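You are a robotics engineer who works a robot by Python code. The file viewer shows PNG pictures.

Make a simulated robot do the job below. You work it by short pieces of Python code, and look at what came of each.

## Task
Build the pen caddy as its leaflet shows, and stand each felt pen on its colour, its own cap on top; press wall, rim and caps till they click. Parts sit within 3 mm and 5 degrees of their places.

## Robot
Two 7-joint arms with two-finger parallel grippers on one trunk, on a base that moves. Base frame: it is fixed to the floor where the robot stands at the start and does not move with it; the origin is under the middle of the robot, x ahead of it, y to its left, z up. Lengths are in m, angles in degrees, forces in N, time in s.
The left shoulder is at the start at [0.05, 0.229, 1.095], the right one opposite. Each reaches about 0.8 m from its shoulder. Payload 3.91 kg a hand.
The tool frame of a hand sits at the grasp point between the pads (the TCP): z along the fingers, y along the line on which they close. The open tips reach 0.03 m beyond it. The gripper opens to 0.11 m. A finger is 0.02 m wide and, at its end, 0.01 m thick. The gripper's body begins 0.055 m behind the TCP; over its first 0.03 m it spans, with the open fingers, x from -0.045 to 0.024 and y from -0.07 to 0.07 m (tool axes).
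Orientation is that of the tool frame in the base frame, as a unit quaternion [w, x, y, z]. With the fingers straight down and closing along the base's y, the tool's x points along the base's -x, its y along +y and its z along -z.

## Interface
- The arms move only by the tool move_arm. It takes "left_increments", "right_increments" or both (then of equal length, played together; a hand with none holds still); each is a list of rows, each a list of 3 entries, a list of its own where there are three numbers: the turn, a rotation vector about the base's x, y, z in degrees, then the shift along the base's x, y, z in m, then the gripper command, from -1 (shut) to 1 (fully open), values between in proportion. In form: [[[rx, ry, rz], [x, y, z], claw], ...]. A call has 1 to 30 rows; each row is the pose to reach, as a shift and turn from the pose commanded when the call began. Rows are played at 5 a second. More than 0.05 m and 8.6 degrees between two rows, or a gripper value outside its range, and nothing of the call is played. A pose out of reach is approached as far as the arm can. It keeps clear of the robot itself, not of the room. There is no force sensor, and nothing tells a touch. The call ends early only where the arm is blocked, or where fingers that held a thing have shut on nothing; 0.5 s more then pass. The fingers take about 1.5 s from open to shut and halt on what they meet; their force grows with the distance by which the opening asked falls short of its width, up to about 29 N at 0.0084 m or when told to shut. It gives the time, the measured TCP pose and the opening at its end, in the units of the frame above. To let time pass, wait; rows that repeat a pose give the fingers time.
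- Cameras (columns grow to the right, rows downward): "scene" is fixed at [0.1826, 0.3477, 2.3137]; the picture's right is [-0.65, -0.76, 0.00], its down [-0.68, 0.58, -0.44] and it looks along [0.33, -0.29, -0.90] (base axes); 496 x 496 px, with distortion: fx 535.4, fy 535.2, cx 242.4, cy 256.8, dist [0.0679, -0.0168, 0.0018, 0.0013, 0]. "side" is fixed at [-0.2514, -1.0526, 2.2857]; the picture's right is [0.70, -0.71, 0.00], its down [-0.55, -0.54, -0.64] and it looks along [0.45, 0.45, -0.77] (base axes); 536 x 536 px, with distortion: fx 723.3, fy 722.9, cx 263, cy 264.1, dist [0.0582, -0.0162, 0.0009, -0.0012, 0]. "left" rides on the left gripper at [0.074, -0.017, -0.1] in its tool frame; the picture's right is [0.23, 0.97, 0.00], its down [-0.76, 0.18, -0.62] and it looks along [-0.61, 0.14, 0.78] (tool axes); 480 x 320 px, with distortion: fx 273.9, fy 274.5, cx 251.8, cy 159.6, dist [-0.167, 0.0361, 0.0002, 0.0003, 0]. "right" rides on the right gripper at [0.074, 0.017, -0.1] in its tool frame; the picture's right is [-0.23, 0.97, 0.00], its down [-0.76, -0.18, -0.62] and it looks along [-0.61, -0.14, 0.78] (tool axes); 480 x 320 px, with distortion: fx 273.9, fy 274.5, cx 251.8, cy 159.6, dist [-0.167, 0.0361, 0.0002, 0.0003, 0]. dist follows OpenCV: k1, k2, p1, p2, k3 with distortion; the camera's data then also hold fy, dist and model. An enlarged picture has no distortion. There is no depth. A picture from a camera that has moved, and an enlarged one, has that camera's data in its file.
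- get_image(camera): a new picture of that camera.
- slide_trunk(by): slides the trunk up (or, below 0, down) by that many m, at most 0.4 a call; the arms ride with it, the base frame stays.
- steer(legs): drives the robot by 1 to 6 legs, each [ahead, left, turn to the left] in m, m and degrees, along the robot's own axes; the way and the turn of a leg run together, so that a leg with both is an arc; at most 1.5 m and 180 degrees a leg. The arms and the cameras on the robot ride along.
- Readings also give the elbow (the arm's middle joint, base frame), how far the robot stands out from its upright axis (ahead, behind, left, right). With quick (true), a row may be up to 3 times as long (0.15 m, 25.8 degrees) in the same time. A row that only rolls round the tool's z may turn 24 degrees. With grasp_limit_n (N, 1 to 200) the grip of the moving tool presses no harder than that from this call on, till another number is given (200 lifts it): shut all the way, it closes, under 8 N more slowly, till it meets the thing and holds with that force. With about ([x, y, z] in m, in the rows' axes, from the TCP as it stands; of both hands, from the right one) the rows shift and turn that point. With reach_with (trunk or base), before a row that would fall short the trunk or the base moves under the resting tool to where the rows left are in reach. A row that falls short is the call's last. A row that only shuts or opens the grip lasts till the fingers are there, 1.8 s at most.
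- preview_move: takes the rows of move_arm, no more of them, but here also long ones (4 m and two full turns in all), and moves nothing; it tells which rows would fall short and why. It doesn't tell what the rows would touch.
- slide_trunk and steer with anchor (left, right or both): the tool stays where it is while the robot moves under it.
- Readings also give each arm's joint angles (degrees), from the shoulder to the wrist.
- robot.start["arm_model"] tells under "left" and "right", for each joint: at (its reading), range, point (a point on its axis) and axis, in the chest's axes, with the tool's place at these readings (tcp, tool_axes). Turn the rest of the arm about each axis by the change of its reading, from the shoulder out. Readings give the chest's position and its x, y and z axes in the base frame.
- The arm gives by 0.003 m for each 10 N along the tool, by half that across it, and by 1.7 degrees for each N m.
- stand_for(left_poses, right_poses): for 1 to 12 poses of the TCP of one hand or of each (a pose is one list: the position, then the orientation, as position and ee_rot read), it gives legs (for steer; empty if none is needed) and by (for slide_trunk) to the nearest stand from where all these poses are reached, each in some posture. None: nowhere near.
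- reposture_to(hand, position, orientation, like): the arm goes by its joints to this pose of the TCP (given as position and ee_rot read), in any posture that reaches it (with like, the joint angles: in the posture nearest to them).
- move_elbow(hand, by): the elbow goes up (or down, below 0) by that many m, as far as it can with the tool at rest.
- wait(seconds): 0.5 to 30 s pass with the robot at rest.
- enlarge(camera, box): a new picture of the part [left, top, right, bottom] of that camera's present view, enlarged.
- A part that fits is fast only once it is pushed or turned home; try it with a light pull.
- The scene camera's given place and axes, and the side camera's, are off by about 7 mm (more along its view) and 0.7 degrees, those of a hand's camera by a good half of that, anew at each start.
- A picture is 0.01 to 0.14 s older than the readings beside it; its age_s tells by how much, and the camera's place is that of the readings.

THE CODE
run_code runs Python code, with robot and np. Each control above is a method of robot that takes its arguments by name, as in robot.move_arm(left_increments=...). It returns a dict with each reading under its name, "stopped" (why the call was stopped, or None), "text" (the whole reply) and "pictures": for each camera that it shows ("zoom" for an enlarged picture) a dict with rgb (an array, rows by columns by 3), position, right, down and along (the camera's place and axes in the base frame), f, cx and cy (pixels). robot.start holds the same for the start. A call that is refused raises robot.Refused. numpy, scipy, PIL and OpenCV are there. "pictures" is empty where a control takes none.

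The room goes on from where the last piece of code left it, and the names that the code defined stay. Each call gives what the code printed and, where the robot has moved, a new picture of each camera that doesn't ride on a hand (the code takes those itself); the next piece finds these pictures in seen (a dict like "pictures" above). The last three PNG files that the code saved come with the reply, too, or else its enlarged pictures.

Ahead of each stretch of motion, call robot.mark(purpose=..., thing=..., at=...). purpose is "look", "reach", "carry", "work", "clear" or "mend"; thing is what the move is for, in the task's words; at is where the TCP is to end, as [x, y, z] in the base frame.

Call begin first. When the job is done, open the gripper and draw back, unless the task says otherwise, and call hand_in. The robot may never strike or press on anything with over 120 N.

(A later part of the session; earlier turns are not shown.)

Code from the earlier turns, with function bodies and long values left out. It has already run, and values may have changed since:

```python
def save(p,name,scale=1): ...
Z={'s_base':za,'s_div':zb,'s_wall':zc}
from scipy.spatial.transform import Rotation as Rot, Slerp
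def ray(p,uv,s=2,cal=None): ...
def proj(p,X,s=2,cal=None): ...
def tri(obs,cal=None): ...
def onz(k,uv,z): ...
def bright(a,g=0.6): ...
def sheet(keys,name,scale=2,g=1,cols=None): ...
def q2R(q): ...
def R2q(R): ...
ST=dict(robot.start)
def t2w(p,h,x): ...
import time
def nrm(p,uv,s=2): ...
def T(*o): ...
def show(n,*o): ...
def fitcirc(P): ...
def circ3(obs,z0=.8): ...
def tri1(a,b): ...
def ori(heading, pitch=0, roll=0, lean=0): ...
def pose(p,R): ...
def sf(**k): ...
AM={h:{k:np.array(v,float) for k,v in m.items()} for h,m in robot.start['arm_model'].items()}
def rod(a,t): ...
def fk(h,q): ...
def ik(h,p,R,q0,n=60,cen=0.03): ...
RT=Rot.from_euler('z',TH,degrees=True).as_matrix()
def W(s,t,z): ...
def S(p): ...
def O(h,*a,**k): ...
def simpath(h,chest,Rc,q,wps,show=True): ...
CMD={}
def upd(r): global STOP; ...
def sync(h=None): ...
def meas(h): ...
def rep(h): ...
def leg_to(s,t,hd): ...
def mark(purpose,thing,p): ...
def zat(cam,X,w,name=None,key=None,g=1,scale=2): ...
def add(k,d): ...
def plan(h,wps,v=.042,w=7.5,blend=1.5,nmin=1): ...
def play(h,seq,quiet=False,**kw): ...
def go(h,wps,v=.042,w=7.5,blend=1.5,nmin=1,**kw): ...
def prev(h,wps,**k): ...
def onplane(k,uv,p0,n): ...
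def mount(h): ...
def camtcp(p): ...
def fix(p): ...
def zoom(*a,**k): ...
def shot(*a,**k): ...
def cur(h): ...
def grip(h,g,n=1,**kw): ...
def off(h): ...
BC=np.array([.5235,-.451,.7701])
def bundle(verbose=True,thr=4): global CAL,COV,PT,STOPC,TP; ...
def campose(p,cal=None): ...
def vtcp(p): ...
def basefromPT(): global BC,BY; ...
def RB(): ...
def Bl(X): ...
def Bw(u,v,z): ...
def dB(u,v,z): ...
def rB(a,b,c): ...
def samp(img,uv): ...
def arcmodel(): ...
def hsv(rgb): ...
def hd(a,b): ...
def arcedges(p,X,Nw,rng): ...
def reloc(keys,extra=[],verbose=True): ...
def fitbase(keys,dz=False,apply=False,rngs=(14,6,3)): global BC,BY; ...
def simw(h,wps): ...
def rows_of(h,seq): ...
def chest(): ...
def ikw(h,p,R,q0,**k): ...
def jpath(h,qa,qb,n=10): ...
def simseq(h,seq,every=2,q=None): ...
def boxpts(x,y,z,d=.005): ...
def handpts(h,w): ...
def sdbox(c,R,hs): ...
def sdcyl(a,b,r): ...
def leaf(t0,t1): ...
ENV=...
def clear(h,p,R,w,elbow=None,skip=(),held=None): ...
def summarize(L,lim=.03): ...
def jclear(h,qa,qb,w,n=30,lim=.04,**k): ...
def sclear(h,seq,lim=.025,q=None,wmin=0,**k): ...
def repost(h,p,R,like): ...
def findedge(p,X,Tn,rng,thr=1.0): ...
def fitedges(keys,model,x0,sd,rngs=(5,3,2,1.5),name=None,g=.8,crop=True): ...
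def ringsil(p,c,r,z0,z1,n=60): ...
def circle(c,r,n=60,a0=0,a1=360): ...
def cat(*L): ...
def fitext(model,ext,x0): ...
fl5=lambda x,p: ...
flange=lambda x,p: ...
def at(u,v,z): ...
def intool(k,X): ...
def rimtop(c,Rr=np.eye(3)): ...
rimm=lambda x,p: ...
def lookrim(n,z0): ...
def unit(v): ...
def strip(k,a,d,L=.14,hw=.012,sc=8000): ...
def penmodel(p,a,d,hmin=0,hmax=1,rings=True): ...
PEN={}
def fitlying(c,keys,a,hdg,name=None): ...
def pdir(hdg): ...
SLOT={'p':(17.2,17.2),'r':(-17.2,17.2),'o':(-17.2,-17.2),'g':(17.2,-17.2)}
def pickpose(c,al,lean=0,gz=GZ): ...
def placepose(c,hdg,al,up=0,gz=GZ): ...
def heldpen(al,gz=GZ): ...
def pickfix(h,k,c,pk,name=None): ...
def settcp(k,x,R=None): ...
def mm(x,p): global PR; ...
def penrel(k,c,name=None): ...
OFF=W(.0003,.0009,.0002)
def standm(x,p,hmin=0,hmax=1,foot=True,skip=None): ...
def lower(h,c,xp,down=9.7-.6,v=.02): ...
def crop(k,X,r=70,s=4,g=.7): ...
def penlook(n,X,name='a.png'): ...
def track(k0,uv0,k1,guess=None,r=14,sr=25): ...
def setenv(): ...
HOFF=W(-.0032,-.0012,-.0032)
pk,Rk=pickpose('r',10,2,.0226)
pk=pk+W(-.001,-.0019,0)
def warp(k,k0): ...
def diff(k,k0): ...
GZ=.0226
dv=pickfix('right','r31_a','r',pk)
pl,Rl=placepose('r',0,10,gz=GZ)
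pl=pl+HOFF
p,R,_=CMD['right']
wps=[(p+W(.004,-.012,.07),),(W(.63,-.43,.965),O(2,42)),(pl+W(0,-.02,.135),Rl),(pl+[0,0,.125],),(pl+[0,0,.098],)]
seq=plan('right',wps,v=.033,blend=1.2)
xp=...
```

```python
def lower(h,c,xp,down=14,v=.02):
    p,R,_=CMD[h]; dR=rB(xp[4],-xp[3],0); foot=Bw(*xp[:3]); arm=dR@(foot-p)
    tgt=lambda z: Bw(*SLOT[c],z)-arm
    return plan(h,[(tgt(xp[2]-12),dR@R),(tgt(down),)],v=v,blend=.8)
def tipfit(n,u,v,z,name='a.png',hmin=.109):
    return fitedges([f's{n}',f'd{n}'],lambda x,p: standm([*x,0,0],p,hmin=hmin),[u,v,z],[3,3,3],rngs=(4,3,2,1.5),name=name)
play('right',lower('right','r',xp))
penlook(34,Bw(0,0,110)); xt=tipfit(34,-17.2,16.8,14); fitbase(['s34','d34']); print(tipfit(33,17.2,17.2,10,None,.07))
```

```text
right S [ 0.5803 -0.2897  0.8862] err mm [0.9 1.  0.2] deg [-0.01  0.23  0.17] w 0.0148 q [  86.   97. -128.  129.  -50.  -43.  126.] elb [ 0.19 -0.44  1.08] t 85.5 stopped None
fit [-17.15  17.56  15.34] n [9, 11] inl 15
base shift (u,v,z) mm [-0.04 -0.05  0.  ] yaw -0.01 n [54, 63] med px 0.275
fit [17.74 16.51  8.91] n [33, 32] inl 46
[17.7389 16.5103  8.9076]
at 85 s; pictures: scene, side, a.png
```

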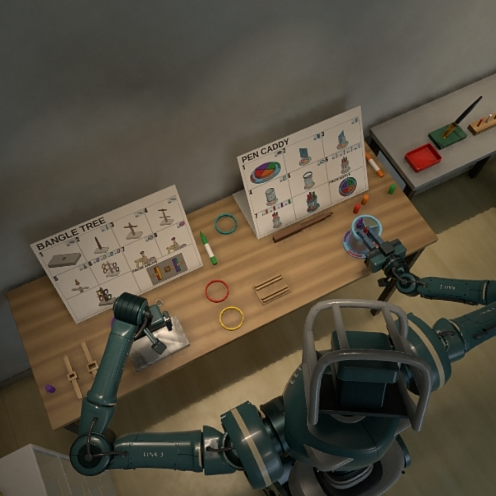

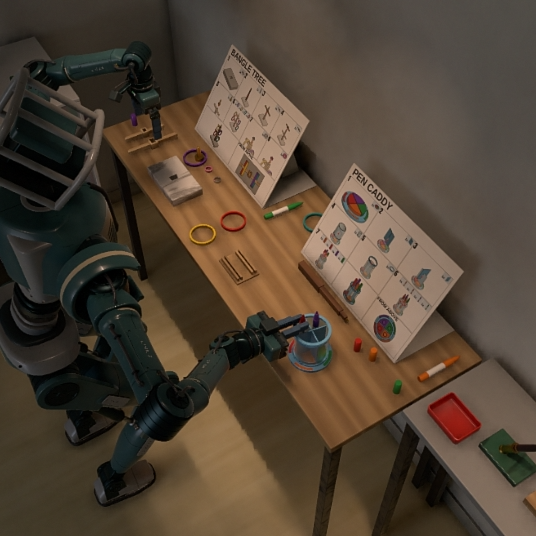

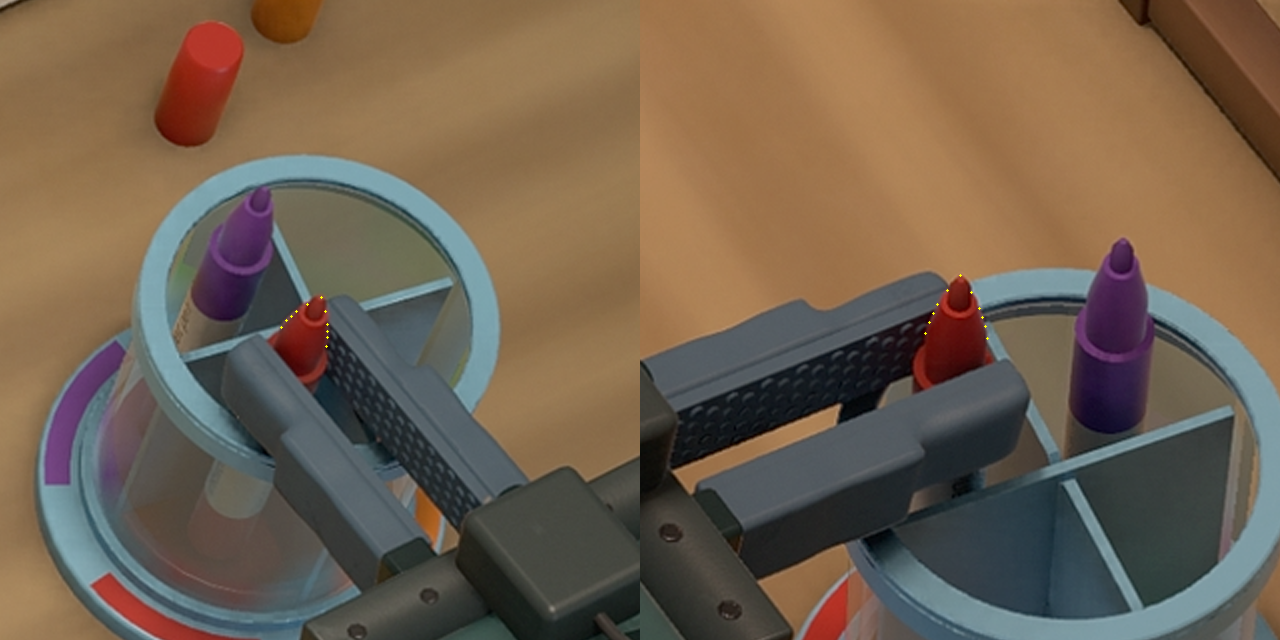

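```python
p,R,g=CMD['right']
play('right',[(p+dB(0,-.3,-3),R,g),(p+dB(0,-.3,-5.5),R,g)])
penlook(35,Bw(0,0,110)); xt=tipfit(35,-17.2,17.2,10,None); tipfit(35,17.2,17.2,10,None); fitbase(['s35','d35'])
zat('scene',W(.91,.15,.98),83,key='s_l2'); zat('side',W(.91,.15,.98),90,key='d_l2')
save(np.concatenate([np.pad(Z['s_l2']['rgb'],((0,40),(0,0),(0,0))),Z['d_l2']['rgb']],1),'a.png',2)
print(Bl(tri([('s28',(441,596)),('d28',(117,79))])[0]),Bl(tri([('s28',(853,423)),('d28',(412,492))])[0]))
```

```text
right S [ 0.5809 -0.29    0.881 ] err mm [1.6 0.9 0.5] deg [-0.1   0.08  0.25] w 0.0149 q [  86.   96. -128.  128.  -51.  -44.  127.] elb [ 0.19 -0.44  1.08] t 86.2 stopped None
fit [-16.23  17.24  11.18] n [8, 11] inl 16
fit [17.67 16.58 11.17] n [11, 11] inl 20
base shift (u,v,z) mm [-0.04 -0.07  0.  ] yaw 0.02 n [51, 63] med px 0.245
[-64.35  62.74 239.4 ] [-51.56 -46.5  240.47]
at 86 s; pictures: scene, side
```

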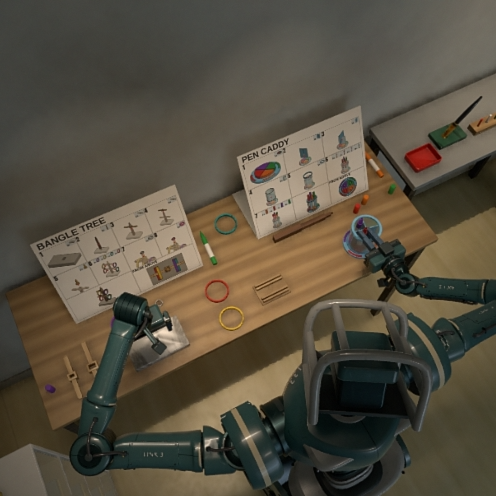

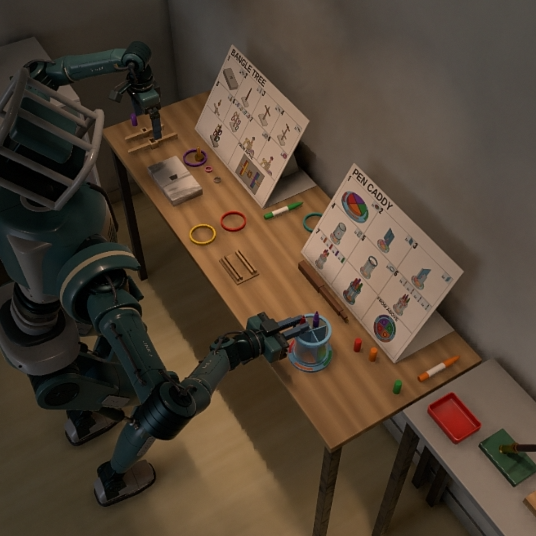

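```python
save(Z['s_l2'],'a.png',2); save(Z['d_l2'],'b.png',2)
_B=np.vstack([boxpts((-.022,.022),(-.056,.056),(-.095,-.055)),boxpts((-.045,-.02),(-.017,.017),(-.09,-.058))])
ENV['rstand']=None; setenv()
for al,lean,gz in[(0,8,.023),(0,11,.0237),(4,11,.024),(4,14,.0245)]:
    pk,Rk=pickpose('g',al,lean,gz); print(al,lean); summarize([clear('right',pk-Rk[:,2]*z,Rk,.022) for z in np.arange(0,.05,.01)],.05)
```

```text
0 8
   ('finger', 'table') 0.2 mm at 0/4
   ('finger', 'leaf2') 25.9 mm at 4/4
   ('finger', 'gpen') 3.4 mm at 0/4
   ('body', 'leaf2') -2.2 mm at 1/4
   ('stalk', 'leaf2') 48.6 mm at 0/4
   ('flange', 'leaf2') 18.5 mm at 0/4
   ('wrist', 'leaf2') 24.1 mm at 0/4
0 11
   ('finger', 'table') -0.1 mm at 0/4
   ('finger', 'leaf2') 30.6 mm at 2/4
   ('finger', 'gpen') 3.4 mm at 0/4
   ('body', 'leaf2') 1.3 mm at 0/4
   ('flange', 'leaf2') 25.3 mm at 0/4
   ('wrist', 'leaf2') 34.2 mm at 0/4
4 11
   ('finger', 'table') -0.5 mm at 0/4
   ('finger', 'leaf2') 33.0 mm at 1/4
   ('finger', 'gpen') 3.3 mm at 0/4
   ('body', 'leaf2') 3.4 mm at 0/4
   ('flange', 'leaf2') 26.6 mm at 0/4
   ('wrist', 'leaf2') 30.8 mm at 0/4
4 14
   ('finger', 'table') -1.0 mm at 0/4
   ('finger', 'leaf2') 37.2 mm at 4/4
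   ('finger', 'gpen') 3.3 mm at 0/4
   ('body', 'leaf2') 7.8 mm at 0/4
   ('flange', 'leaf2') 33.2 mm at 0/4
   ('wrist', 'leaf1') 48.3 mm at 4/4
   ('wrist', 'leaf2') 41.4 mm at 0/4
at 86 s; pictures: a.png, b.png
```

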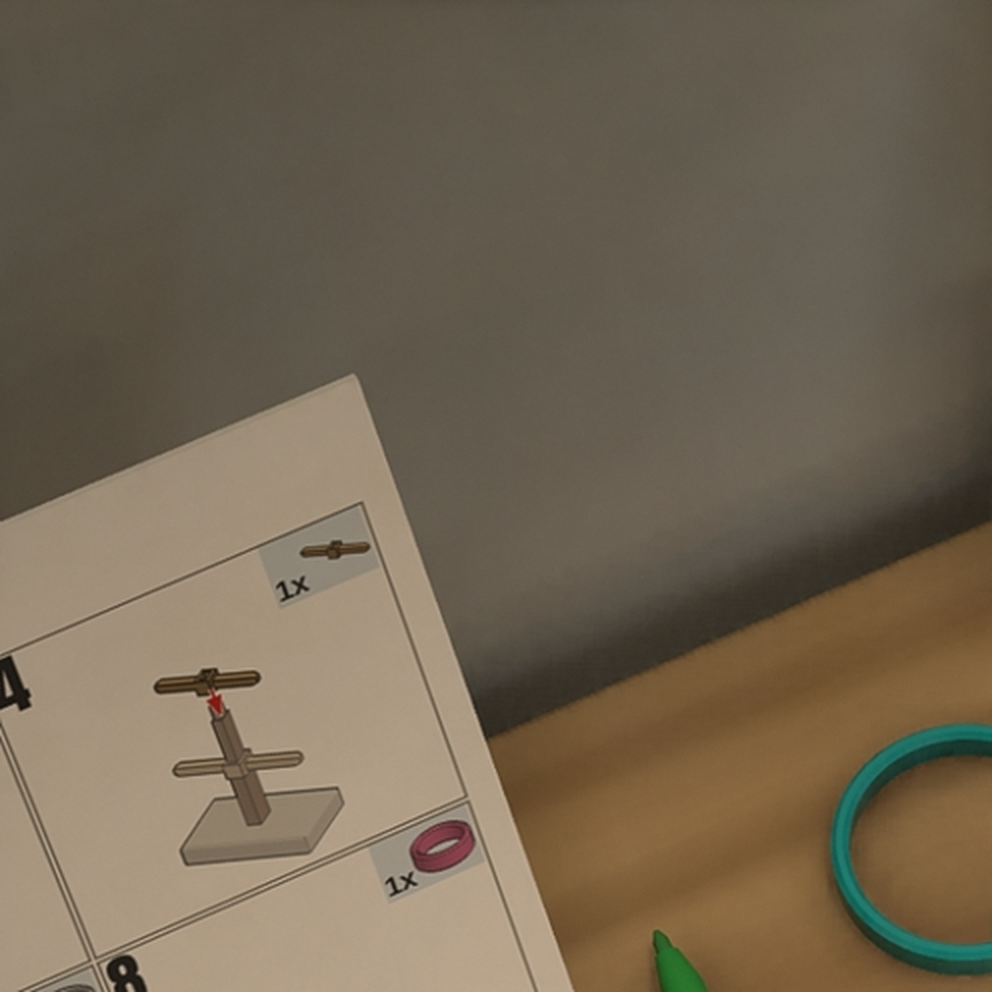

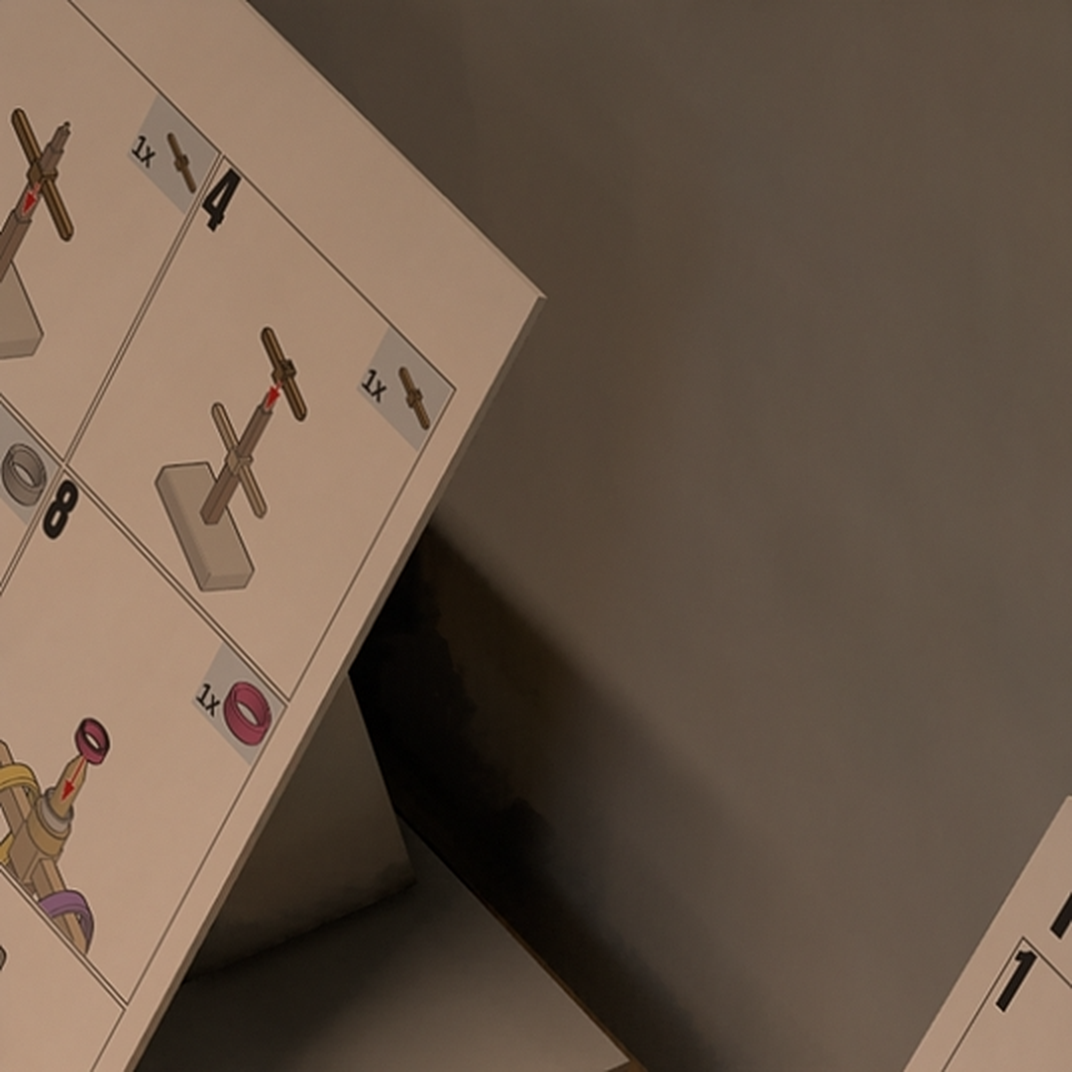

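```python
X,e=tri([('s_l2',(355,378)),('d_l2',(539,296))]); print(S(X),e,S(PT['leaf2R']))
p,R,g=CMD['right']
wps0=[(p+W(-.015,0,.03),None,.03),(p+W(-.012,.012,.085),),(W(.63,-.16,.975),O(0,42)),(W(.70,.06,.91),O(-3,0,lean=10))]
seq0=plan('right',wps0,v=.035,blend=1.2); qa=sclear('right',seq0); prev('right',wps0)
pk,Rk=pickpose('g',3,14,.024)
for st in [(.29,.12),(.275,.17)]:
  for hdg in(-10,5):
    print(st,hdg); pl,Rl=placepose('g',hdg,3,gz=.024)
    q=simpath('right',W(*st,1.095),RT,qa,[('pick',pk,Rk),('up',W(.78,.07,.9),O(-3,0,lean=8)),('mid',W(.68,-.2,1.02),O(hdg,50)),('hov',pl+[0,0,.16],Rl),('pl',pl,Rl),('up',pl+[0,0,.08],Rl),('out',W(.66,-.36,.99),O(0,0))])
```

```text
[0.9252 0.1741 1.0272] [0.2, 0.2] [0.7762 0.1744 0.7661]
end q [ 85.  18. -81.  73.  89. -87.  58.] worst ik 0.0001
   ('finger', 'caddy') 5.7 mm at 0/16
   ('finger', 'pstand') 24.5 mm at 0/16
   ('finger', 'rstand') -7.6 mm at 0/16
15 rows: every row is in reach
(0.29, 0.12) -10
pick       [ 75.   4. -83.  47.  87. -76.  44.] err 0.000 worst 0.000 elbow [ 0.64 -0.11  1.02]
up         [ 84.  24. -84.  89.  88. -87.  67.] err 0.000 worst 0.000 elbow [ 0.63 -0.22  1.07]
mid        [ 94.  89. -81. 143.  55. -79.  70.] err 0.032 worst 0.032 elbow [ 0.36 -0.42  1.1 ]
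hov        [  98.  139. -106.  143.   -5.  -20.   83.] err 0.056 worst 0.110 elbow [ 0.12 -0.33  1.06]
pl         [ 120.  146. -146.  132.  -73.  -12.  118.] err 0.020 worst 0.030 elbow [ 0.13 -0.29  0.95]
up         [  96.  134. -127.  142.  -55.  -27.  120.] err 0.000 worst 0.000 elbow [ 0.14 -0.34  1.06]
out        [-13. 146. -23. 102. -31.  55. 166.] err 0.000 worst 0.059 elbow [ 0.41 -0.29  1.34]
(0.29, 0.12) 5
pick       [ 75.   4. -83.  47.  87. -76.  44.] err 0.000 worst 0.000 elbow [ 0.64 -0.11  1.02]
up         [ 84.  24. -84.  89.  88. -87.  67.] err 0.000 worst 0.000 elbow [ 0.63 -0.22  1.07]
mid        [ 91.  97. -78. 143.  64. -62.  50.] err 0.010 worst 0.010 elbow [ 0.32 -0.42  1.1 ]
hov        [  88.  138. -100.  138.   46.    7.   36.] err 0.000 worst 0.040 elbow [ 0.12 -0.33  1.1 ]
pl         [ 106.  133. -141.  124.   50.   21.    6.] err 0.000 worst 0.000 elbow [ 0.15 -0.34  1.02]
up         [  95.  135. -121.  133.   57.   15.   10.] err 0.000 worst 0.000 elbow [ 0.13 -0.34  1.07]
out        [ -2. 106.   4. 102. 106. -88.  12.] err 0.000 worst 0.000 elbow [ 0.36 -0.41  1.18]
(0.275, 0.17) -10
pick       [ 75.   9. -83.  47.  88. -77.  39.] err 0.000 worst 0.000 elbow [ 0.62 -0.09  1.02]
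up         [ 84.  30. -83.  88.  89. -87.  61.] err 0.000 worst 0.000 elbow [ 0.6  -0.2   1.07]
mid        [ 92.  96. -80. 140.  57. -69.  60.] err 0.000 worst 0.000 elbow [ 0.31 -0.37  1.1 ]
hov        [ 102.  136. -106.  138.   10.  -14.   69.] err 0.000 worst 0.012 elbow [ 0.12 -0.29  1.04]
pl         [ 128.  146. -141.  124.  -17.   -0.   64.] err 0.028 worst 0.028 elbow [ 0.14 -0.24  0.93]
up         [ 116.  141. -127.  133.  -13.   -9.   76.] err 0.000 worst 0.000 elbow [ 0.12 -0.27  0.98]
out        [-20. 146. -26.  90. -23.  57. 155.] err 0.000 worst 0.033 elbow [ 0.43 -0.24  1.33]
(0.275, 0.17) 5
pick       [ 75.   9. -83.  47.  88. -77.  39.] err 0.000 worst 0.000 elbow [ 0.62 -0.09  1.02]
up         [ 84.  30. -83.  88.  89. -87.  61.] err 0.000 worst 0.000 elbow [ 0.6  -0.2   1.07]
mid        [ 89. 102. -77. 136.  70. -55.  37.] err 0.000 worst 0.000 elbow [ 0.28 -0.37  1.1 ]
hov        [ 60. 132. -88. 127.  70.  27.  21.] err 0.000 worst 0.000 elbow [ 0.16 -0.3   1.19]
pl         [  64.  111. -118.  114.   78.   48.   -3.] err 0.000 worst 0.000 elbow [ 0.23 -0.35  1.13]
up         [  59.  123. -102.  123.   76.   38.    5.] err 0.000 worst 0.000 elbow [ 0.19 -0.33  1.17]
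out        [-20. 146. -26.  90. -23.  57. 155.] err 0.000 worst 0.015 elbow [ 0.43 -0.24  1.33]
at 86 s; pictures: scene, side
```

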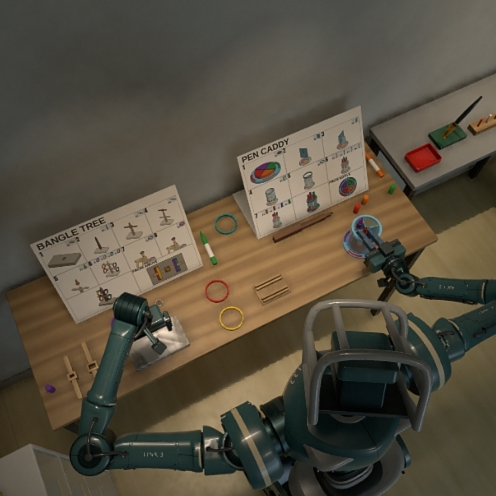

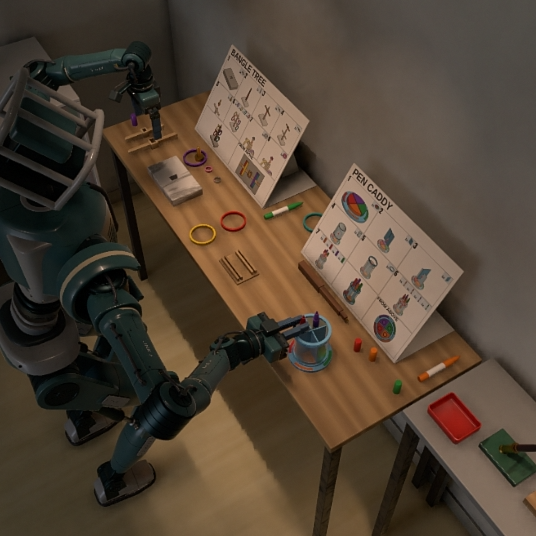

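```python
def swivel_scan(h,c,Rc,p,R,n=40,seed=0):
    rng=np.random.default_rng(seed); lo,hi=AM[h]['range'].T; out=[]
    for i in range(n):
        q,e,el=ik(h,Rc.T@(p-c),Rc.T@R,rng.uniform(lo,hi),n=45,cen=0.0)
        if e<1e-3: out.append((S(c+Rc@el),q))
    return sorted(out,key=lambda t:t[0][2])
def simq(h,c,Rc,q,wps):
    p0,R0,_,_=fk(h,q); p0=c+Rc@p0; R0=Rc@R0; lo,hi=AM[h]['range'].T; worst=0; mar=99; log=[]
    for name,p,R in wps:
        n=int(max(np.linalg.norm(p-p0)/.05,np.degrees(Rot.from_matrix(R@R0.T).magnitude())/10,1))+1; sl=Slerp([0,1],Rot.from_matrix([R0,R]))
        for u in np.linspace(0,1,n+1)[1:]:
            q,e,el=ik(h,Rc.T@(p0+(p-p0)*u-c),Rc.T@sl(u).as_matrix(),q,n=16); worst=max(worst,e); mar=min(mar,np.minimum(q-lo,hi-q).min())
        log.append((name,q.round(),S(c+Rc@el).round(2),round(worst,3),round(mar))); p0,R0=p,R
    return worst,mar,log
ko,Ro=pickpose('o',3,3,.0226); print(S(ko)); summarize([clear('right',ko-Ro[:,2]*z,Ro,.027) for z in np.arange(0,.1,.01)],.05)
t0=time.time(); res=[]
for st in [(.29,-.12,1.095),(.29,-.12,1.15),(.28,-.22,1.095),(.30,-.22,1.17)]:
  for hdg in(25,40,55,70):
    c=W(*st); q0=np.array([84,24,-84,89,88,-87,67.]); pg,Rg=placepose('g',hdg,3); po,Rq=placepose('o',hdg,3)
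    wp=[('mid',W(.66,-.42,1.0),O(hdg,45)),('hov',pg+[0,0,.13],Rg),('pl',pg,Rg),('up',pg+[0,0,.08],Rg),('mid',W(.7,-.45,.96),O(hdg,45)),('or',ko,Ro),('mid',W(.68,-.45,.98),O(hdg,45)),('hov',po+[0,0,.13],Rq),('pl',po,Rq),('up',po+[0,0,.08],Rq),('mid',W(.66,-.4,.97),O(hdg,45)),('cap',W(.724,-.36,.81),O(0))]
    w,m,log=simq('right',c,RT,q0,wp); res.append((st,hdg,w,m,log)); print(st,hdg,round(w,3),round(m),log[2][1],log[8][1])
print(time.time()-t0)
```

```text
[ 0.898  -0.5121  0.7931]
   ('finger', 'table') 1.0 mm at 0/9
   ('finger', 'leaf1') 46.1 mm at 9/9
   ('finger', 'open') 5.8 mm at 0/9
   ('body', 'leaf1') 19.7 mm at 6/9
   ('cam', 'leaf1') 40.9 mm at 0/9
   ('stalk', 'leaf1') 49.5 mm at 0/9
   ('flange', 'leaf1') 38.7 mm at 4/9
   ('wrist', 'leaf1') 25.0 mm at 0/9
(0.29, -0.12, 1.095) 25 0.252 1 [ 124.  143. -146.  143.  -24.   -1.   52.] [ 116.  146. -146.  143.   -7.    4.   32.]
(0.29, -0.12, 1.095) 40 0.143 1 [ 129.  138. -146.  139.  130.  -18.  -93.] [ 123.  146. -146.  141.  127.  -24.  -95.]
(0.29, -0.12, 1.095) 55 0.145 1 [ 127.  117. -146.  130.  163.  -28. -121.] [ 122.  124. -146.  134.  158.  -31. -116.]
(0.29, -0.12, 1.095) 70 0.201 1 [  97.   87. -140.  113.  163.  -50. -142.] [ 119.  102. -146.  124.  163.  -41. -130.]
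(0.29, -0.12, 1.15) 25 1.484 1 [  61.   74. -134.  132.  -83.  -66.  130.] [ 169.  -22.  -37.    3.   74. -102. -171.]
(0.29, -0.12, 1.15) 40 0.186 1 [ 132.  146. -146.  132.  126.  -27.  -98.] [ 125.  146. -146.  134.  133.  -27. -108.]
(0.29, -0.12, 1.15) 55 0.222 1 [ 130.  120. -146.  126.  163.  -30. -129.] [ 123.  122. -146.  128.  163.  -31. -132.]
(0.29, -0.12, 1.15) 70 0.232 1 [  46.   81.  -96.  104.  163.  -53. -148.] [  68.   84. -123.  108.  163.  -55. -155.]
(0.28, -0.22, 1.095) 25 0.428 1 [ 36.  61. -99. 143. -62. -64.  99.] [  40.   59. -111.  143.  -68.  -73.   98.]
(0.28, -0.22, 1.095) 40 0.25 1 [ 40.  71. -97. 140. -71. -41. 116.] [  48.   71. -112.  143.  -75.  -49.  114.]
(0.28, -0.22, 1.095) 55 0.225 1 [  35.   76.  -83.  134. -104.  -22.  152.] [-32.   9.   8. 138. -93.  56. 112.]
(0.28, -0.22, 1.095) 70 0.125 1 [ -9.  59. -21. 125. 138. -30. -93.] [-18.  60. -18. 131. 139. -27. -97.]
(0.3, -0.22, 1.17) 25 0.177 1 [ 24.  57. -97. 130. -77. -63. 108.] [ 12.  57. -91. 132. -83. -63. 105.]
(0.3, -0.22, 1.17) 40 0.13 1 [ 28.  65. -96. 128. -88. -45. 124.] [ 25.  65. -99. 130. -90. -49. 121.]
(0.3, -0.22, 1.17) 55 0.189 1 [  25.   69.  -84.  123. -117.  -30.  157.] [-38.   5.   7. 127. -85.  58.  91.]
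(0.3, -0.22, 1.17) 70 0.035 1 [ -16.   50.  -22.  116.  137.  -37. -105.] [ -25.   47.  -16.  121.  132.  -37. -105.]
2.535193920135498
at 86 s; pictures: none, as the robot has not moved
```

```python
res=[]
for st in [(.14,-.2,1.095),(.12,-.2,1.095),(.11,-.24,1.095)]:
  for hdg in(15,25,35,45):
    c=W(*st); q0=np.array([84,24,-84,89,88,-87,67.]); pg,Rg=placepose('g',hdg,3); po,Rq=placepose('o',hdg,6)
    wp=[('mid',W(.62,-.32,1.03),O(hdg/2,45)),('hov',pg+[0,0,.16],Rg),('pl',pg,Rg),('up',pg+[0,0,.08],Rg),('mid',W(.66,-.43,.97),O(hdg/2,45)),('pre',W(.7,-.55,.9),O(0)),('mid',W(.64,-.45,.98),O(hdg/2,45)),('hov',po+[0,0,.13],Rq),('pl',po,Rq),('up',po+[0,0,.08],Rq),('mid',W(.66,-.36,.98),O(hdg/2,45)),('cap',W(.724,-.36,.81),O(0)),('on',W(.6,-.29,.94),O(0)),('cap',W(.734,-.505,.81),O(0))]
    w,m,log=simq('right',c,RT,q0,wp); res.append((st,hdg,w,m,log)); print(st,hdg,round(w,3),round(m),log[2][1],log[8][1],log[-1][1])
for l in res[5][4]: print(l)
```

```text
(0.14, -0.2, 1.095) 15 0.022 1 [ 54.  53. -96. 125. -42. -64. 104.] [ 47.  54. -91. 132. -40. -66.  97.] [ 79.  35. -88.  56.  85. -81.  21.]
(0.14, -0.2, 1.095) 25 0.01 1 [ 45.  58. -84. 124. -47. -44. 106.] [ 41.  60. -82. 131. -42. -47.  98.] [ 80.  35. -89.  56.  86. -81.  21.]
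(0.14, -0.2, 1.095) 35 0.0 3 [ 28.  59. -61. 120. -51. -22. 105.] [ 32.  64. -69. 128. -45. -28. 101.] [ 80.  35. -90.  56.  87. -81.  21.]
(0.14, -0.2, 1.095) 45 0.0 9 [ 17.  56. -42. 115. -14.   1.  65.] [ 16.  61. -46. 123. -29.  -6.  81.] [ 81.  35. -92.  56.  88. -80.  21.]
(0.12, -0.2, 1.095) 15 0.0 2 [ 54.  52. -93. 122. -40. -61. 104.] [ 49.  53. -89. 129. -38. -64.  97.] [ 79.  30. -88.  46.  85. -82.  16.]
(0.12, -0.2, 1.095) 25 0.0 4 [ 45.  56. -80. 120. -45. -41. 105.] [ 42.  58. -80. 127. -40. -45.  97.] [ 80.  30. -88.  46.  86. -81.  16.]
(0.12, -0.2, 1.095) 35 0.0 7 [ 26.  56. -55. 117. -45. -17.  98.] [ 31.  61. -65. 124. -41. -25.  97.] [ 80.  30. -90.  46.  87. -81.  16.]
(0.12, -0.2, 1.095) 45 0.0 13 [ 22.  55. -46. 112.  -3.   2.  55.] [ 20.  59. -47. 120. -15.  -4.  69.] [ 81.  30. -91.  46.  88. -80.  16.]
(0.11, -0.24, 1.095) 15 0.0 7 [ 59.  43. -97. 118. -37. -66. 103.] [ 53.  44. -93. 125. -35. -69.  96.] [ 79.  24. -87.  43.  84. -82.  18.]
(0.11, -0.24, 1.095) 25 0.0 7 [ 50.  49. -85. 118. -41. -46. 101.] [ 46.  50. -84. 125. -36. -50.  94.] [ 80.  24. -88.  43.  85. -82.  18.]
(0.11, -0.24, 1.095) 35 0.0 10 [ 35.  50. -65. 115. -41. -23.  94.] [ 37.  54. -71. 122. -35. -30.  90.] [ 80.  24. -89.  43.  86. -81.  18.]
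(0.11, -0.24, 1.095) 45 0.0 14 [ 28.  49. -52. 110. -11.  -4.  63.] [ 28.  53. -56. 118. -17. -11.  69.] [ 81.  24. -90.  43.  87. -81.  18.]
('mid', array([ 97.,  45., -85., 121.,  59., -77.,  67.]), array([ 0.4 , -0.63,  1.13]), np.float64(0.0), 23)
('hov', array([ 73.,  63., -81., 134.,  -5., -46.,  86.]), array([ 0.32, -0.7 ,  1.05]), np.float64(0.0), 10)
('pl', array([ 45.,  56., -80., 120., -45., -41., 105.]), array([ 0.3 , -0.68,  0.96]), np.float64(0.0), 10)
('up', array([ 54.,  60., -78., 129., -25., -43.,  92.]), array([ 0.31, -0.69,  1.  ]), np.float64(0.0), 10)
('mid', array([ 86.,  61., -84., 115.,  57., -61.,  49.]), array([ 0.34, -0.69,  1.09]), np.float64(0.0), 10)
('pre', array([ 88.,  43., -88.,  62.,  89., -90.,  19.]), array([ 0.41, -0.63,  1.09]), np.float64(0.0), 10)
('mid', array([ 87.,  66., -82., 119.,  60., -61.,  47.]), array([ 0.31, -0.71,  1.09]), np.float64(0.0), 10)
('hov', array([ 64.,  63., -78., 140.,  -7., -51.,  83.]), array([ 0.31, -0.7 ,  1.03]), np.float64(0.0), 4)
('pl', array([ 42.,  58., -80., 127., -40., -45.,  97.]), array([ 0.29, -0.68,  0.96]), np.float64(0.0), 4)
('up', array([ 52.,  62., -76., 137., -20., -48.,  86.]), array([ 0.3 , -0.69,  1.  ]), np.float64(0.0), 4)
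('mid', array([ 82.,  49., -77., 115.,  52., -72.,  56.]), array([ 0.39, -0.65,  1.07]), np.float64(0.0), 4)
('cap', array([ 77.,  18., -84.,  52.,  79., -85.,  33.]), array([ 0.46, -0.51,  1.03]), np.float64(0.0), 4)
('on', array([ 89.,  27., -83.,  92.,  90., -97.,  65.]), array([ 0.46, -0.55,  1.09]), np.float64(0.0), 4)
('cap', array([ 80.,  30., -88.,  46.,  86., -81.,  16.]), array([ 0.44, -0.57,  1.05]), np.float64(0.0), 4)
at 86 s; pictures: none, as the robot has not moved
```

```python
p,R,g=CMD['right']
pk,Rk=pickpose('g',3,14,.024)
wps0=[(p+W(-.015,0,.03),None,.03),(p+W(-.014,.008,.085),),(W(.62,-.16,.975),O(0,42)),(W(.66,.06,.88),Rk,.028)]
mark('clear','red felt pen',wps0[1][0]); grip('right',.028)
seq0=plan('right',wps0,v=.035,blend=1.2); sclear('right',seq0); prev('right',wps0)
mark('reach','green felt pen',pk); play('right',seq0)
penlook(36,Bw(0,0,110)); fitbase(['s36','d36']); tipfit(36,-16.5,17.2,10,None); tipfit(36,17.2,17.2,10,None)
summarize([clear('right',CMD['right'][0]+W(.13,.02,0)*u,Rk,.03) for u in np.linspace(0,1.1,12)],.08)
print(leg_to(.29,.12,0))
```

```text
right S [ 0.5794 -0.2913  0.8798] err mm [-0.2 -0.  -0.7] deg [-0.21  0.    0.03] w 0.0281 q [  86.   96. -129.  128.  -51.  -44.  127.] elb [ 0.19 -0.44  1.08] t 86.7 stopped None
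end q [ 79.  23. -80.  84.  89. -83.  62.] worst ik 0.0001
   ('finger', 'caddy') 5.7 mm at 0/16
   ('finger', 'rstand') 4.1 mm at 0/16
16 rows: every row is in reach
right S [0.6603 0.0601 0.88  ] err mm [0.3 0.  0. ] deg [ 0.19 -0.08 -0.05] w 0.0282 q [ 81.  24. -82.  84.  90. -82.  62.] elb [ 0.5  -0.24  1.05] t 90.5 stopped None
base shift (u,v,z) mm [-0.45  0.55  0.  ] yaw -0.51 n [25, 63] med px 0.255
fit [-16.26  18.93   9.68] n [1, 10] inl 10
fit [17.47 17.17 11.09] n [10, 11] inl 19
   ('finger', 'leaf1') 73.9 mm at 11/11
   ('finger', 'leaf2') 62.2 mm at 11/11
   ('finger', 'rack') 67.7 mm at 0/11
   ('body', 'leaf1') 49.5 mm at 11/11
   ('body', 'leaf2') 66.1 mm at 11/11
   ('flange', 'leaf1') 73.6 mm at 11/11
   ('wrist', 'leaf1') 79.0 mm at 11/11
[0.13160397148273711, 0.01972542985244448, 0.05000000000000071]
at 91 s; pictures: scene, side, a.png
```

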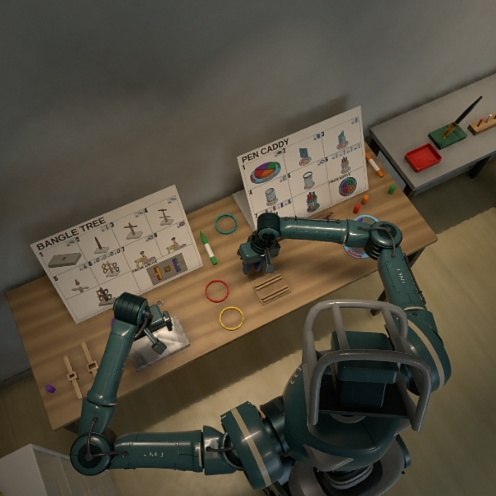

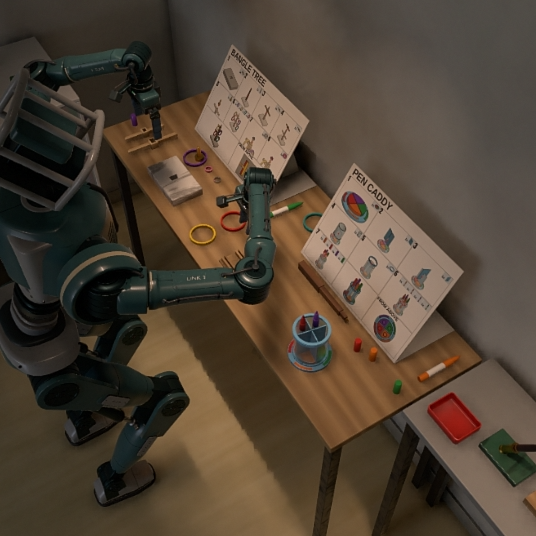

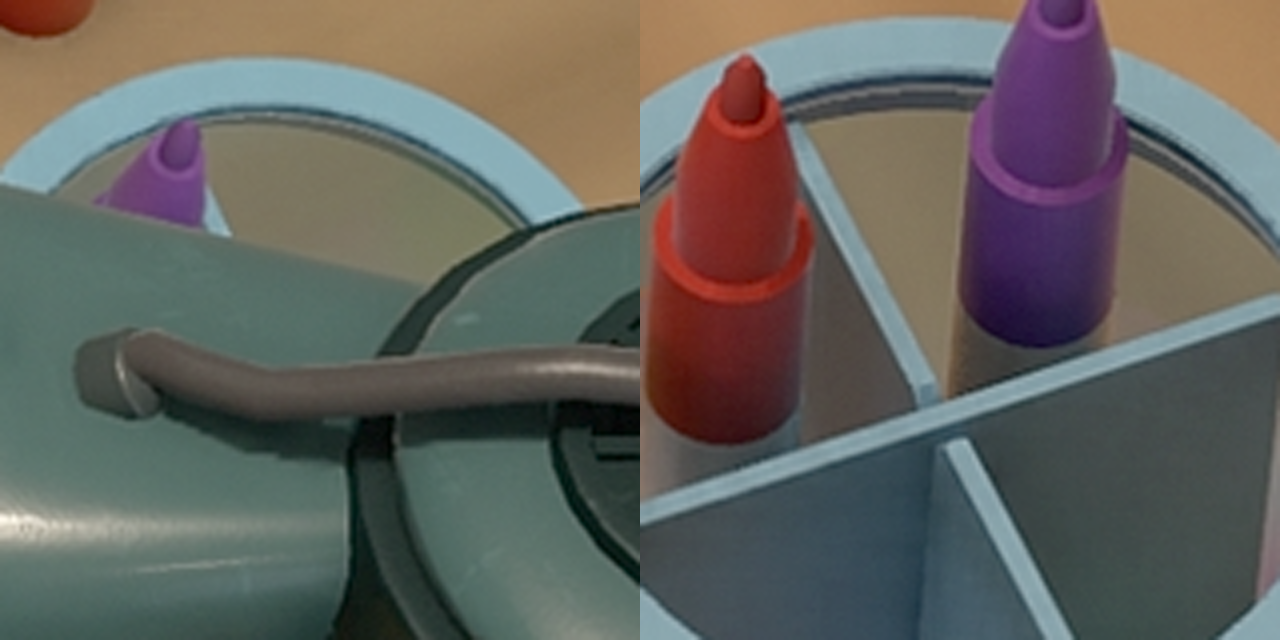

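```python
fitbase(['d36'],apply=True); setenv()
def resync(dyaw_prior=None):
    for h in('left','right'):
        p1,R1=meas(h); p2,R2=cur(h); Rm=Rot.from_matrix([R1,R2]).mean().as_matrix(); Rc=CMD[h][1]
        yaw=Rot.from_matrix(Rm@Rc.T).as_rotvec()[2]; pm=(p1+p2)/2; pm[2]=CMD[h][0][2] if abs(pm[2]-CMD[h][0][2])<.003 else pm[2]
        CMD[h]=(pm,Rot.from_rotvec([0,0,yaw]).as_matrix()@Rc,CMD[h][2])
def drive(s,t,hd=0):
    l=leg_to(s,t,hd)
    if abs(l[2])<.6: l[2]=0.
    r=upd(robot.steer(legs=[l])); resync(); print('stance',S(np.array(ST['chest position'])),ST['robot x, y, heading'],ST['stopped']); rep('right'); rep('left')
drive(.29,.12)
shot('right','a.png',key='r37',g=.8)
hov=pk-Rk[:,2]*.022+W(0,-.006,0)
wps=[(pk-Rk[:,2]*.045+W(0,-.014,0),Rk),(hov,)]
seq=plan('right',wps,v=.022); sclear('right',seq,lim=.04); prev('right',wps+[(pk,)])
```

```text
base shift (u,v,z) mm [-0.56  0.55  0.  ] yaw -0.39 n [63] med px 0.24
stance [0.2909 0.1172 1.0931] [0.3074, 0.0465, -13.8] None
right S [0.7921 0.0803 0.8796] err mm [ 0.1  0.3 -0.4] deg [ 0.19 -0.08 -0.06] w 0.0282 q [ 81.  24. -82.  84.  90. -82.  62.] elb [ 0.63 -0.22  1.05] t 92.1 stopped None
left S [0.6893 0.4384 1.0226] err mm [0.4 0.3 0.7] deg [0.   0.   0.01] w 0.1099 q [  93.   67.  -71.  111.  -81.  110. -134.] elb [0.48 0.62 1.11] t 92.1 stopped None
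end q [ 77.   6. -83.  51.  89. -78.  46.] worst ik 0.0
   ('finger', 'table') 19.2 mm at 7/7
   ('finger', 'leaf2') 39.1 mm at 7/7
   ('finger', 'gpen') 12.9 mm at 7/7
   ('body', 'leaf1') 39.6 mm at 3/7
   ('body', 'leaf2') 15.1 mm at 7/7
   ('wrist', 'leaf1') 39.9 mm at 5/7
6 rows: every row is in reach
at 92 s; pictures: scene, side, a.png
```

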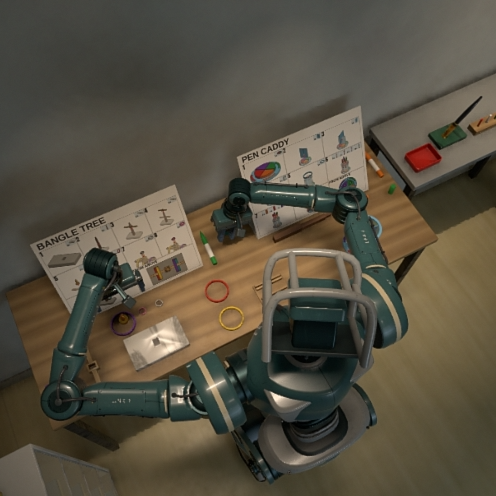

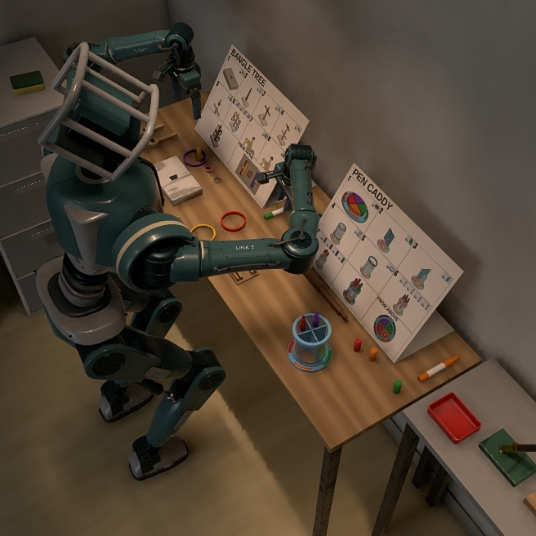

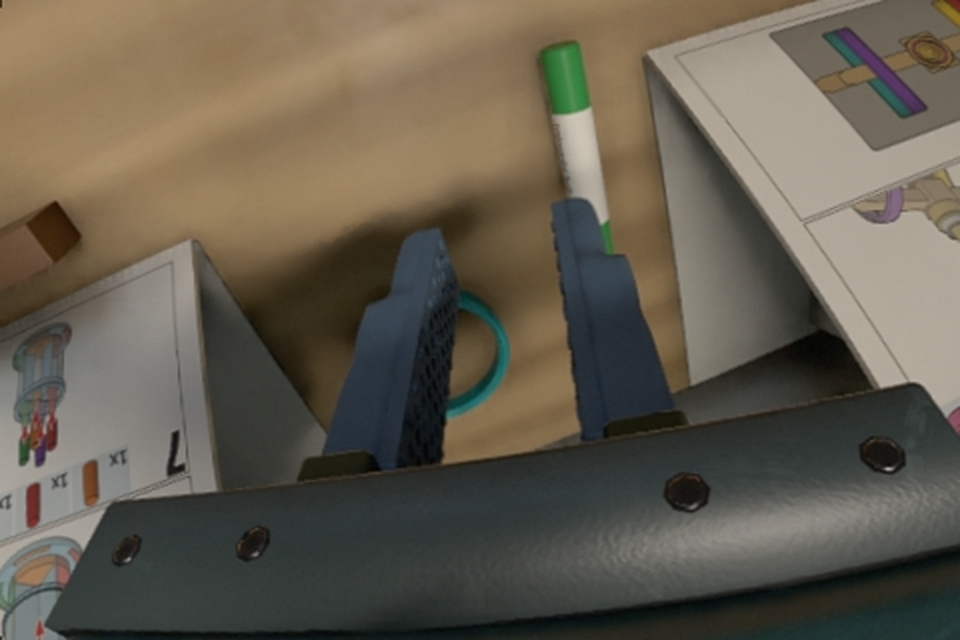

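```python
settcp('r37',CMD['right'][0]); print(proj(Z['r37'],PT['leaf2R']),proj(Z['r37'],PT['leafL']))
play('right',seq)
zoom('right',[115,0,385,180],'b.png',key='r38_a',g=.8); zat('scene',W(.86,.13,.86),83,'c.png',key='s38',g=.8)
GZ=.024
z_=np.mean([CMD['right'][0][2]]*2+[meas('right')[0][2],camtcp(Z['r38_a'])[0][2]]); print(z_-CMD['right'][0][2])
settcp('r38_a',CMD['right'][0]+[0,0,.0002]); dv=pickfix('right','r38_a','g',pk,'a.png')
a,hdg=PEN['g']; fitedges(['r38_a'],lambda x,p: penmodel(p,a+x[[0,1,3]]/1000,pdir(x[2])),[0,0,hdg,0],[3,3,1,3],rngs=(6,4,2,1.2,.8));
```

```text
[646.2885  52.6076] [192.8848 236.7578]
right S [0.8631 0.116  0.8146] err mm [-0.4  0.  -0.5] deg [ 0.07 -0.07 -0.05] w 0.0282 q [ 76.   7. -83.  52.  88. -78.  46.] elb [ 0.64 -0.13  1.02] t 94.1 stopped None
-0.0003229004929466983
fit [-0.53 -1.24 -3.31] n [47] inl 46
correction (s,t,z) mm [-0.24 -1.41 -0.21] pen in tool [-0.9987 -0.0013 -0.0517]
fit [ 1.9   0.18 -3.91 -6.42] n [42] inl 41
at 94 s; pictures: scene, side, b.png, c.png, a.png
```

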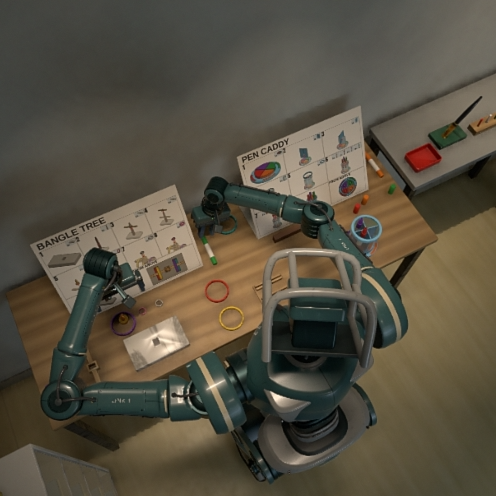

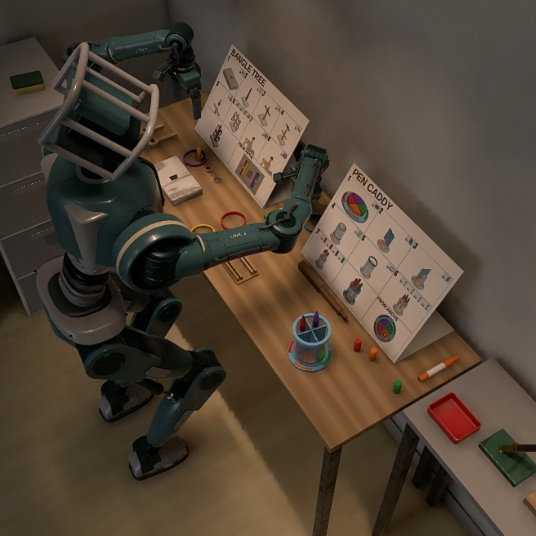

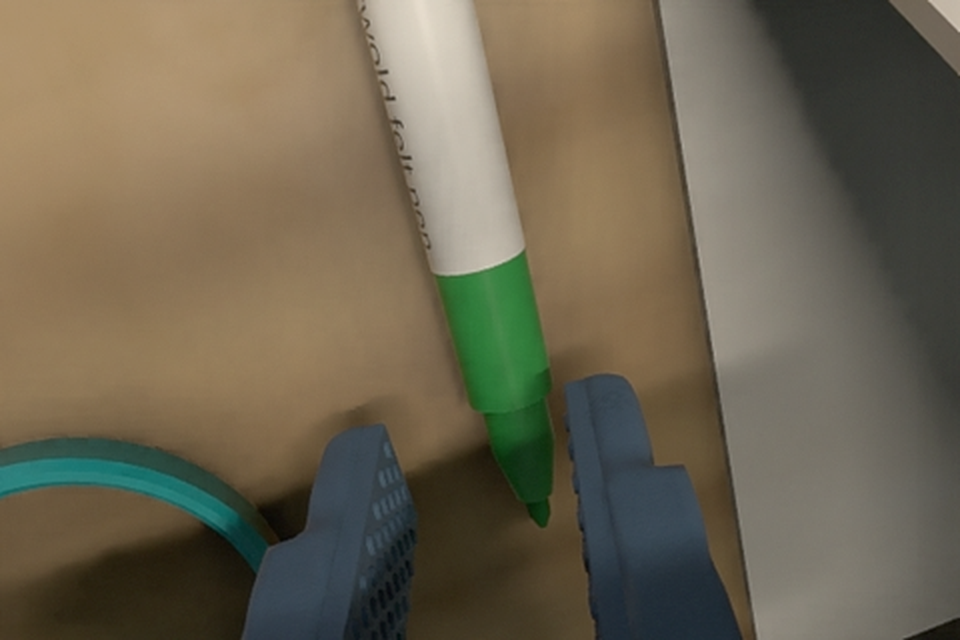

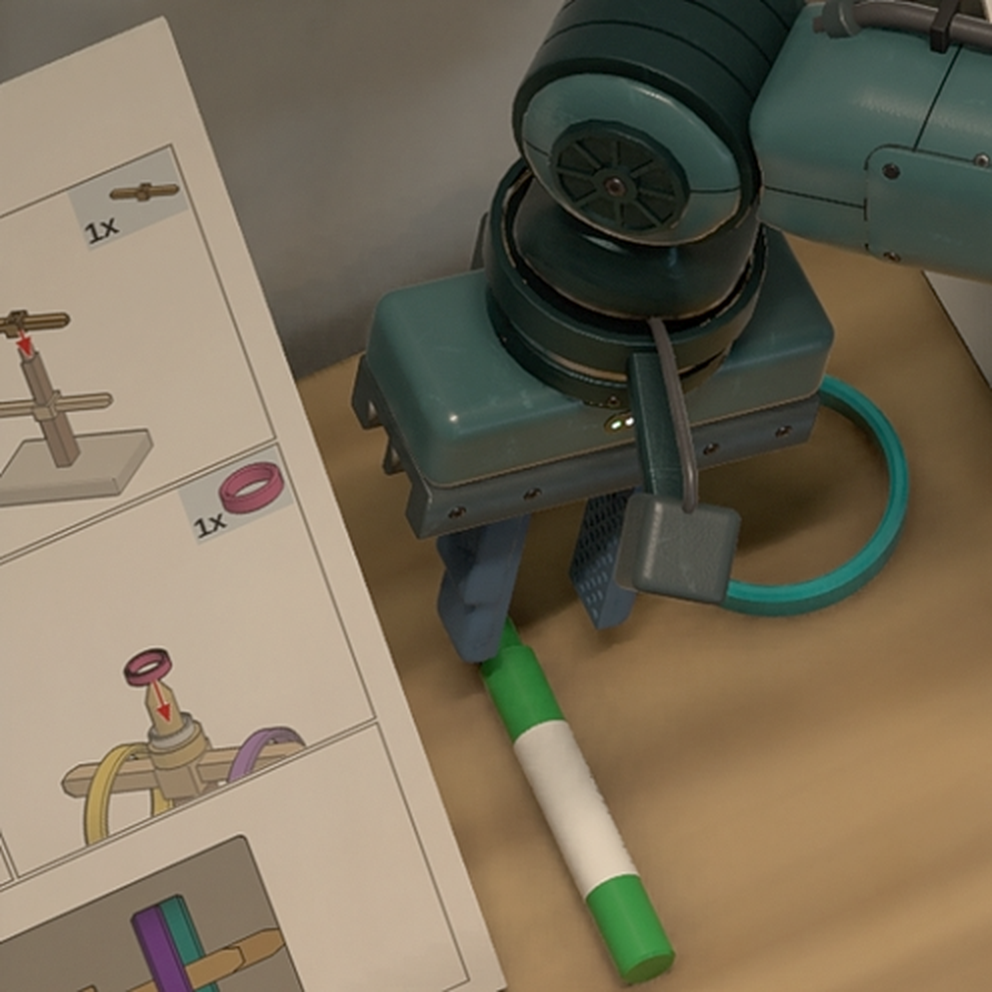

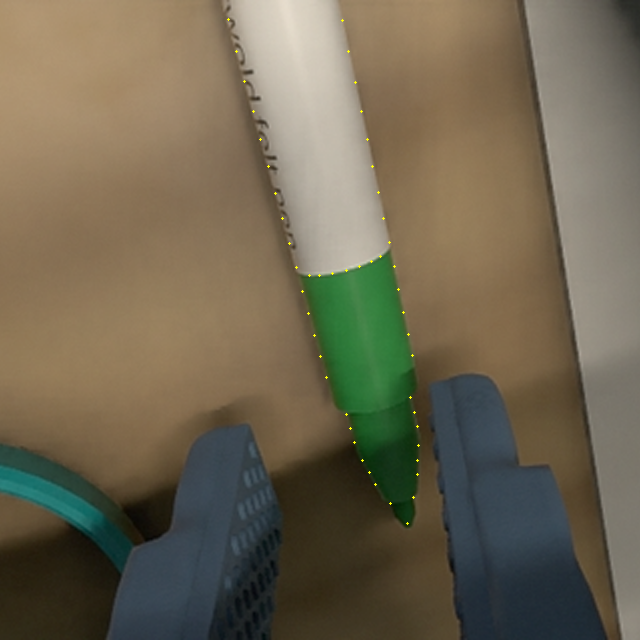

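```python
tg=pk+dv+.0012*pdir(PEN['g'][1]); ax=Rk[:,2]
play('right',[(tg-ax*.019+W(0,-.002,0),Rk,.028),(tg-ax*.014,Rk,.024),(tg-ax*.008,Rk,.024),(tg-ax*.003,Rk,.024),(tg,Rk,.024),(tg,Rk,0)],grasp_limit_n=15)
zoom('right',[115,0,385,180],'b.png',key='r39_a',g=.8); zat('scene',W(.86,.13,.86),83,'c.png',key='s39',g=.8)
def inhand(k,al,gz,name=None):
    xt,Rt=vtcp(Z[k])
    def m(x,p):
        d=unit([-1,np.radians(x[3]),-np.tan(np.radians(x[4]))]); a=x[:3]/1000-.1*d
        X,Tn=penmodel(p,xt+Rt@a,Rt@d); h=(X-(xt+Rt@a))@(Rt@d); mk=(h<.088)|(h>.112); return X[mk],Tn[mk]
    return fitedges([k],m,[0,0,gz*1000,0,al],[3,1,1,2,2],rngs=(4,2,1.2,.8),name=name)
inhand('r28_a',6,.0222); inhand('r33_a',10,.0226); inhand('r39_a',3,.024);
```

```text
right S [0.8633 0.1261 0.7937] err mm [-0.3  0.2  0.2] deg [-0.07 -0.18  0.07] w 0.0149 q [ 75.   4. -83.  48.  87. -76.  45.] elb [ 0.64 -0.11  1.01] t 96.3 stopped None
fit [ 0.32  0.15 21.47  0.42  6.63] n [40] inl 40
fit [ 0.06  0.06 21.21 -0.21 10.47] n [39] inl 38
fit [-0.57 -0.45 27.86 -0.42  6.65] n [39] inl 39
at 96 s; pictures: scene, side, b.png, c.png
```

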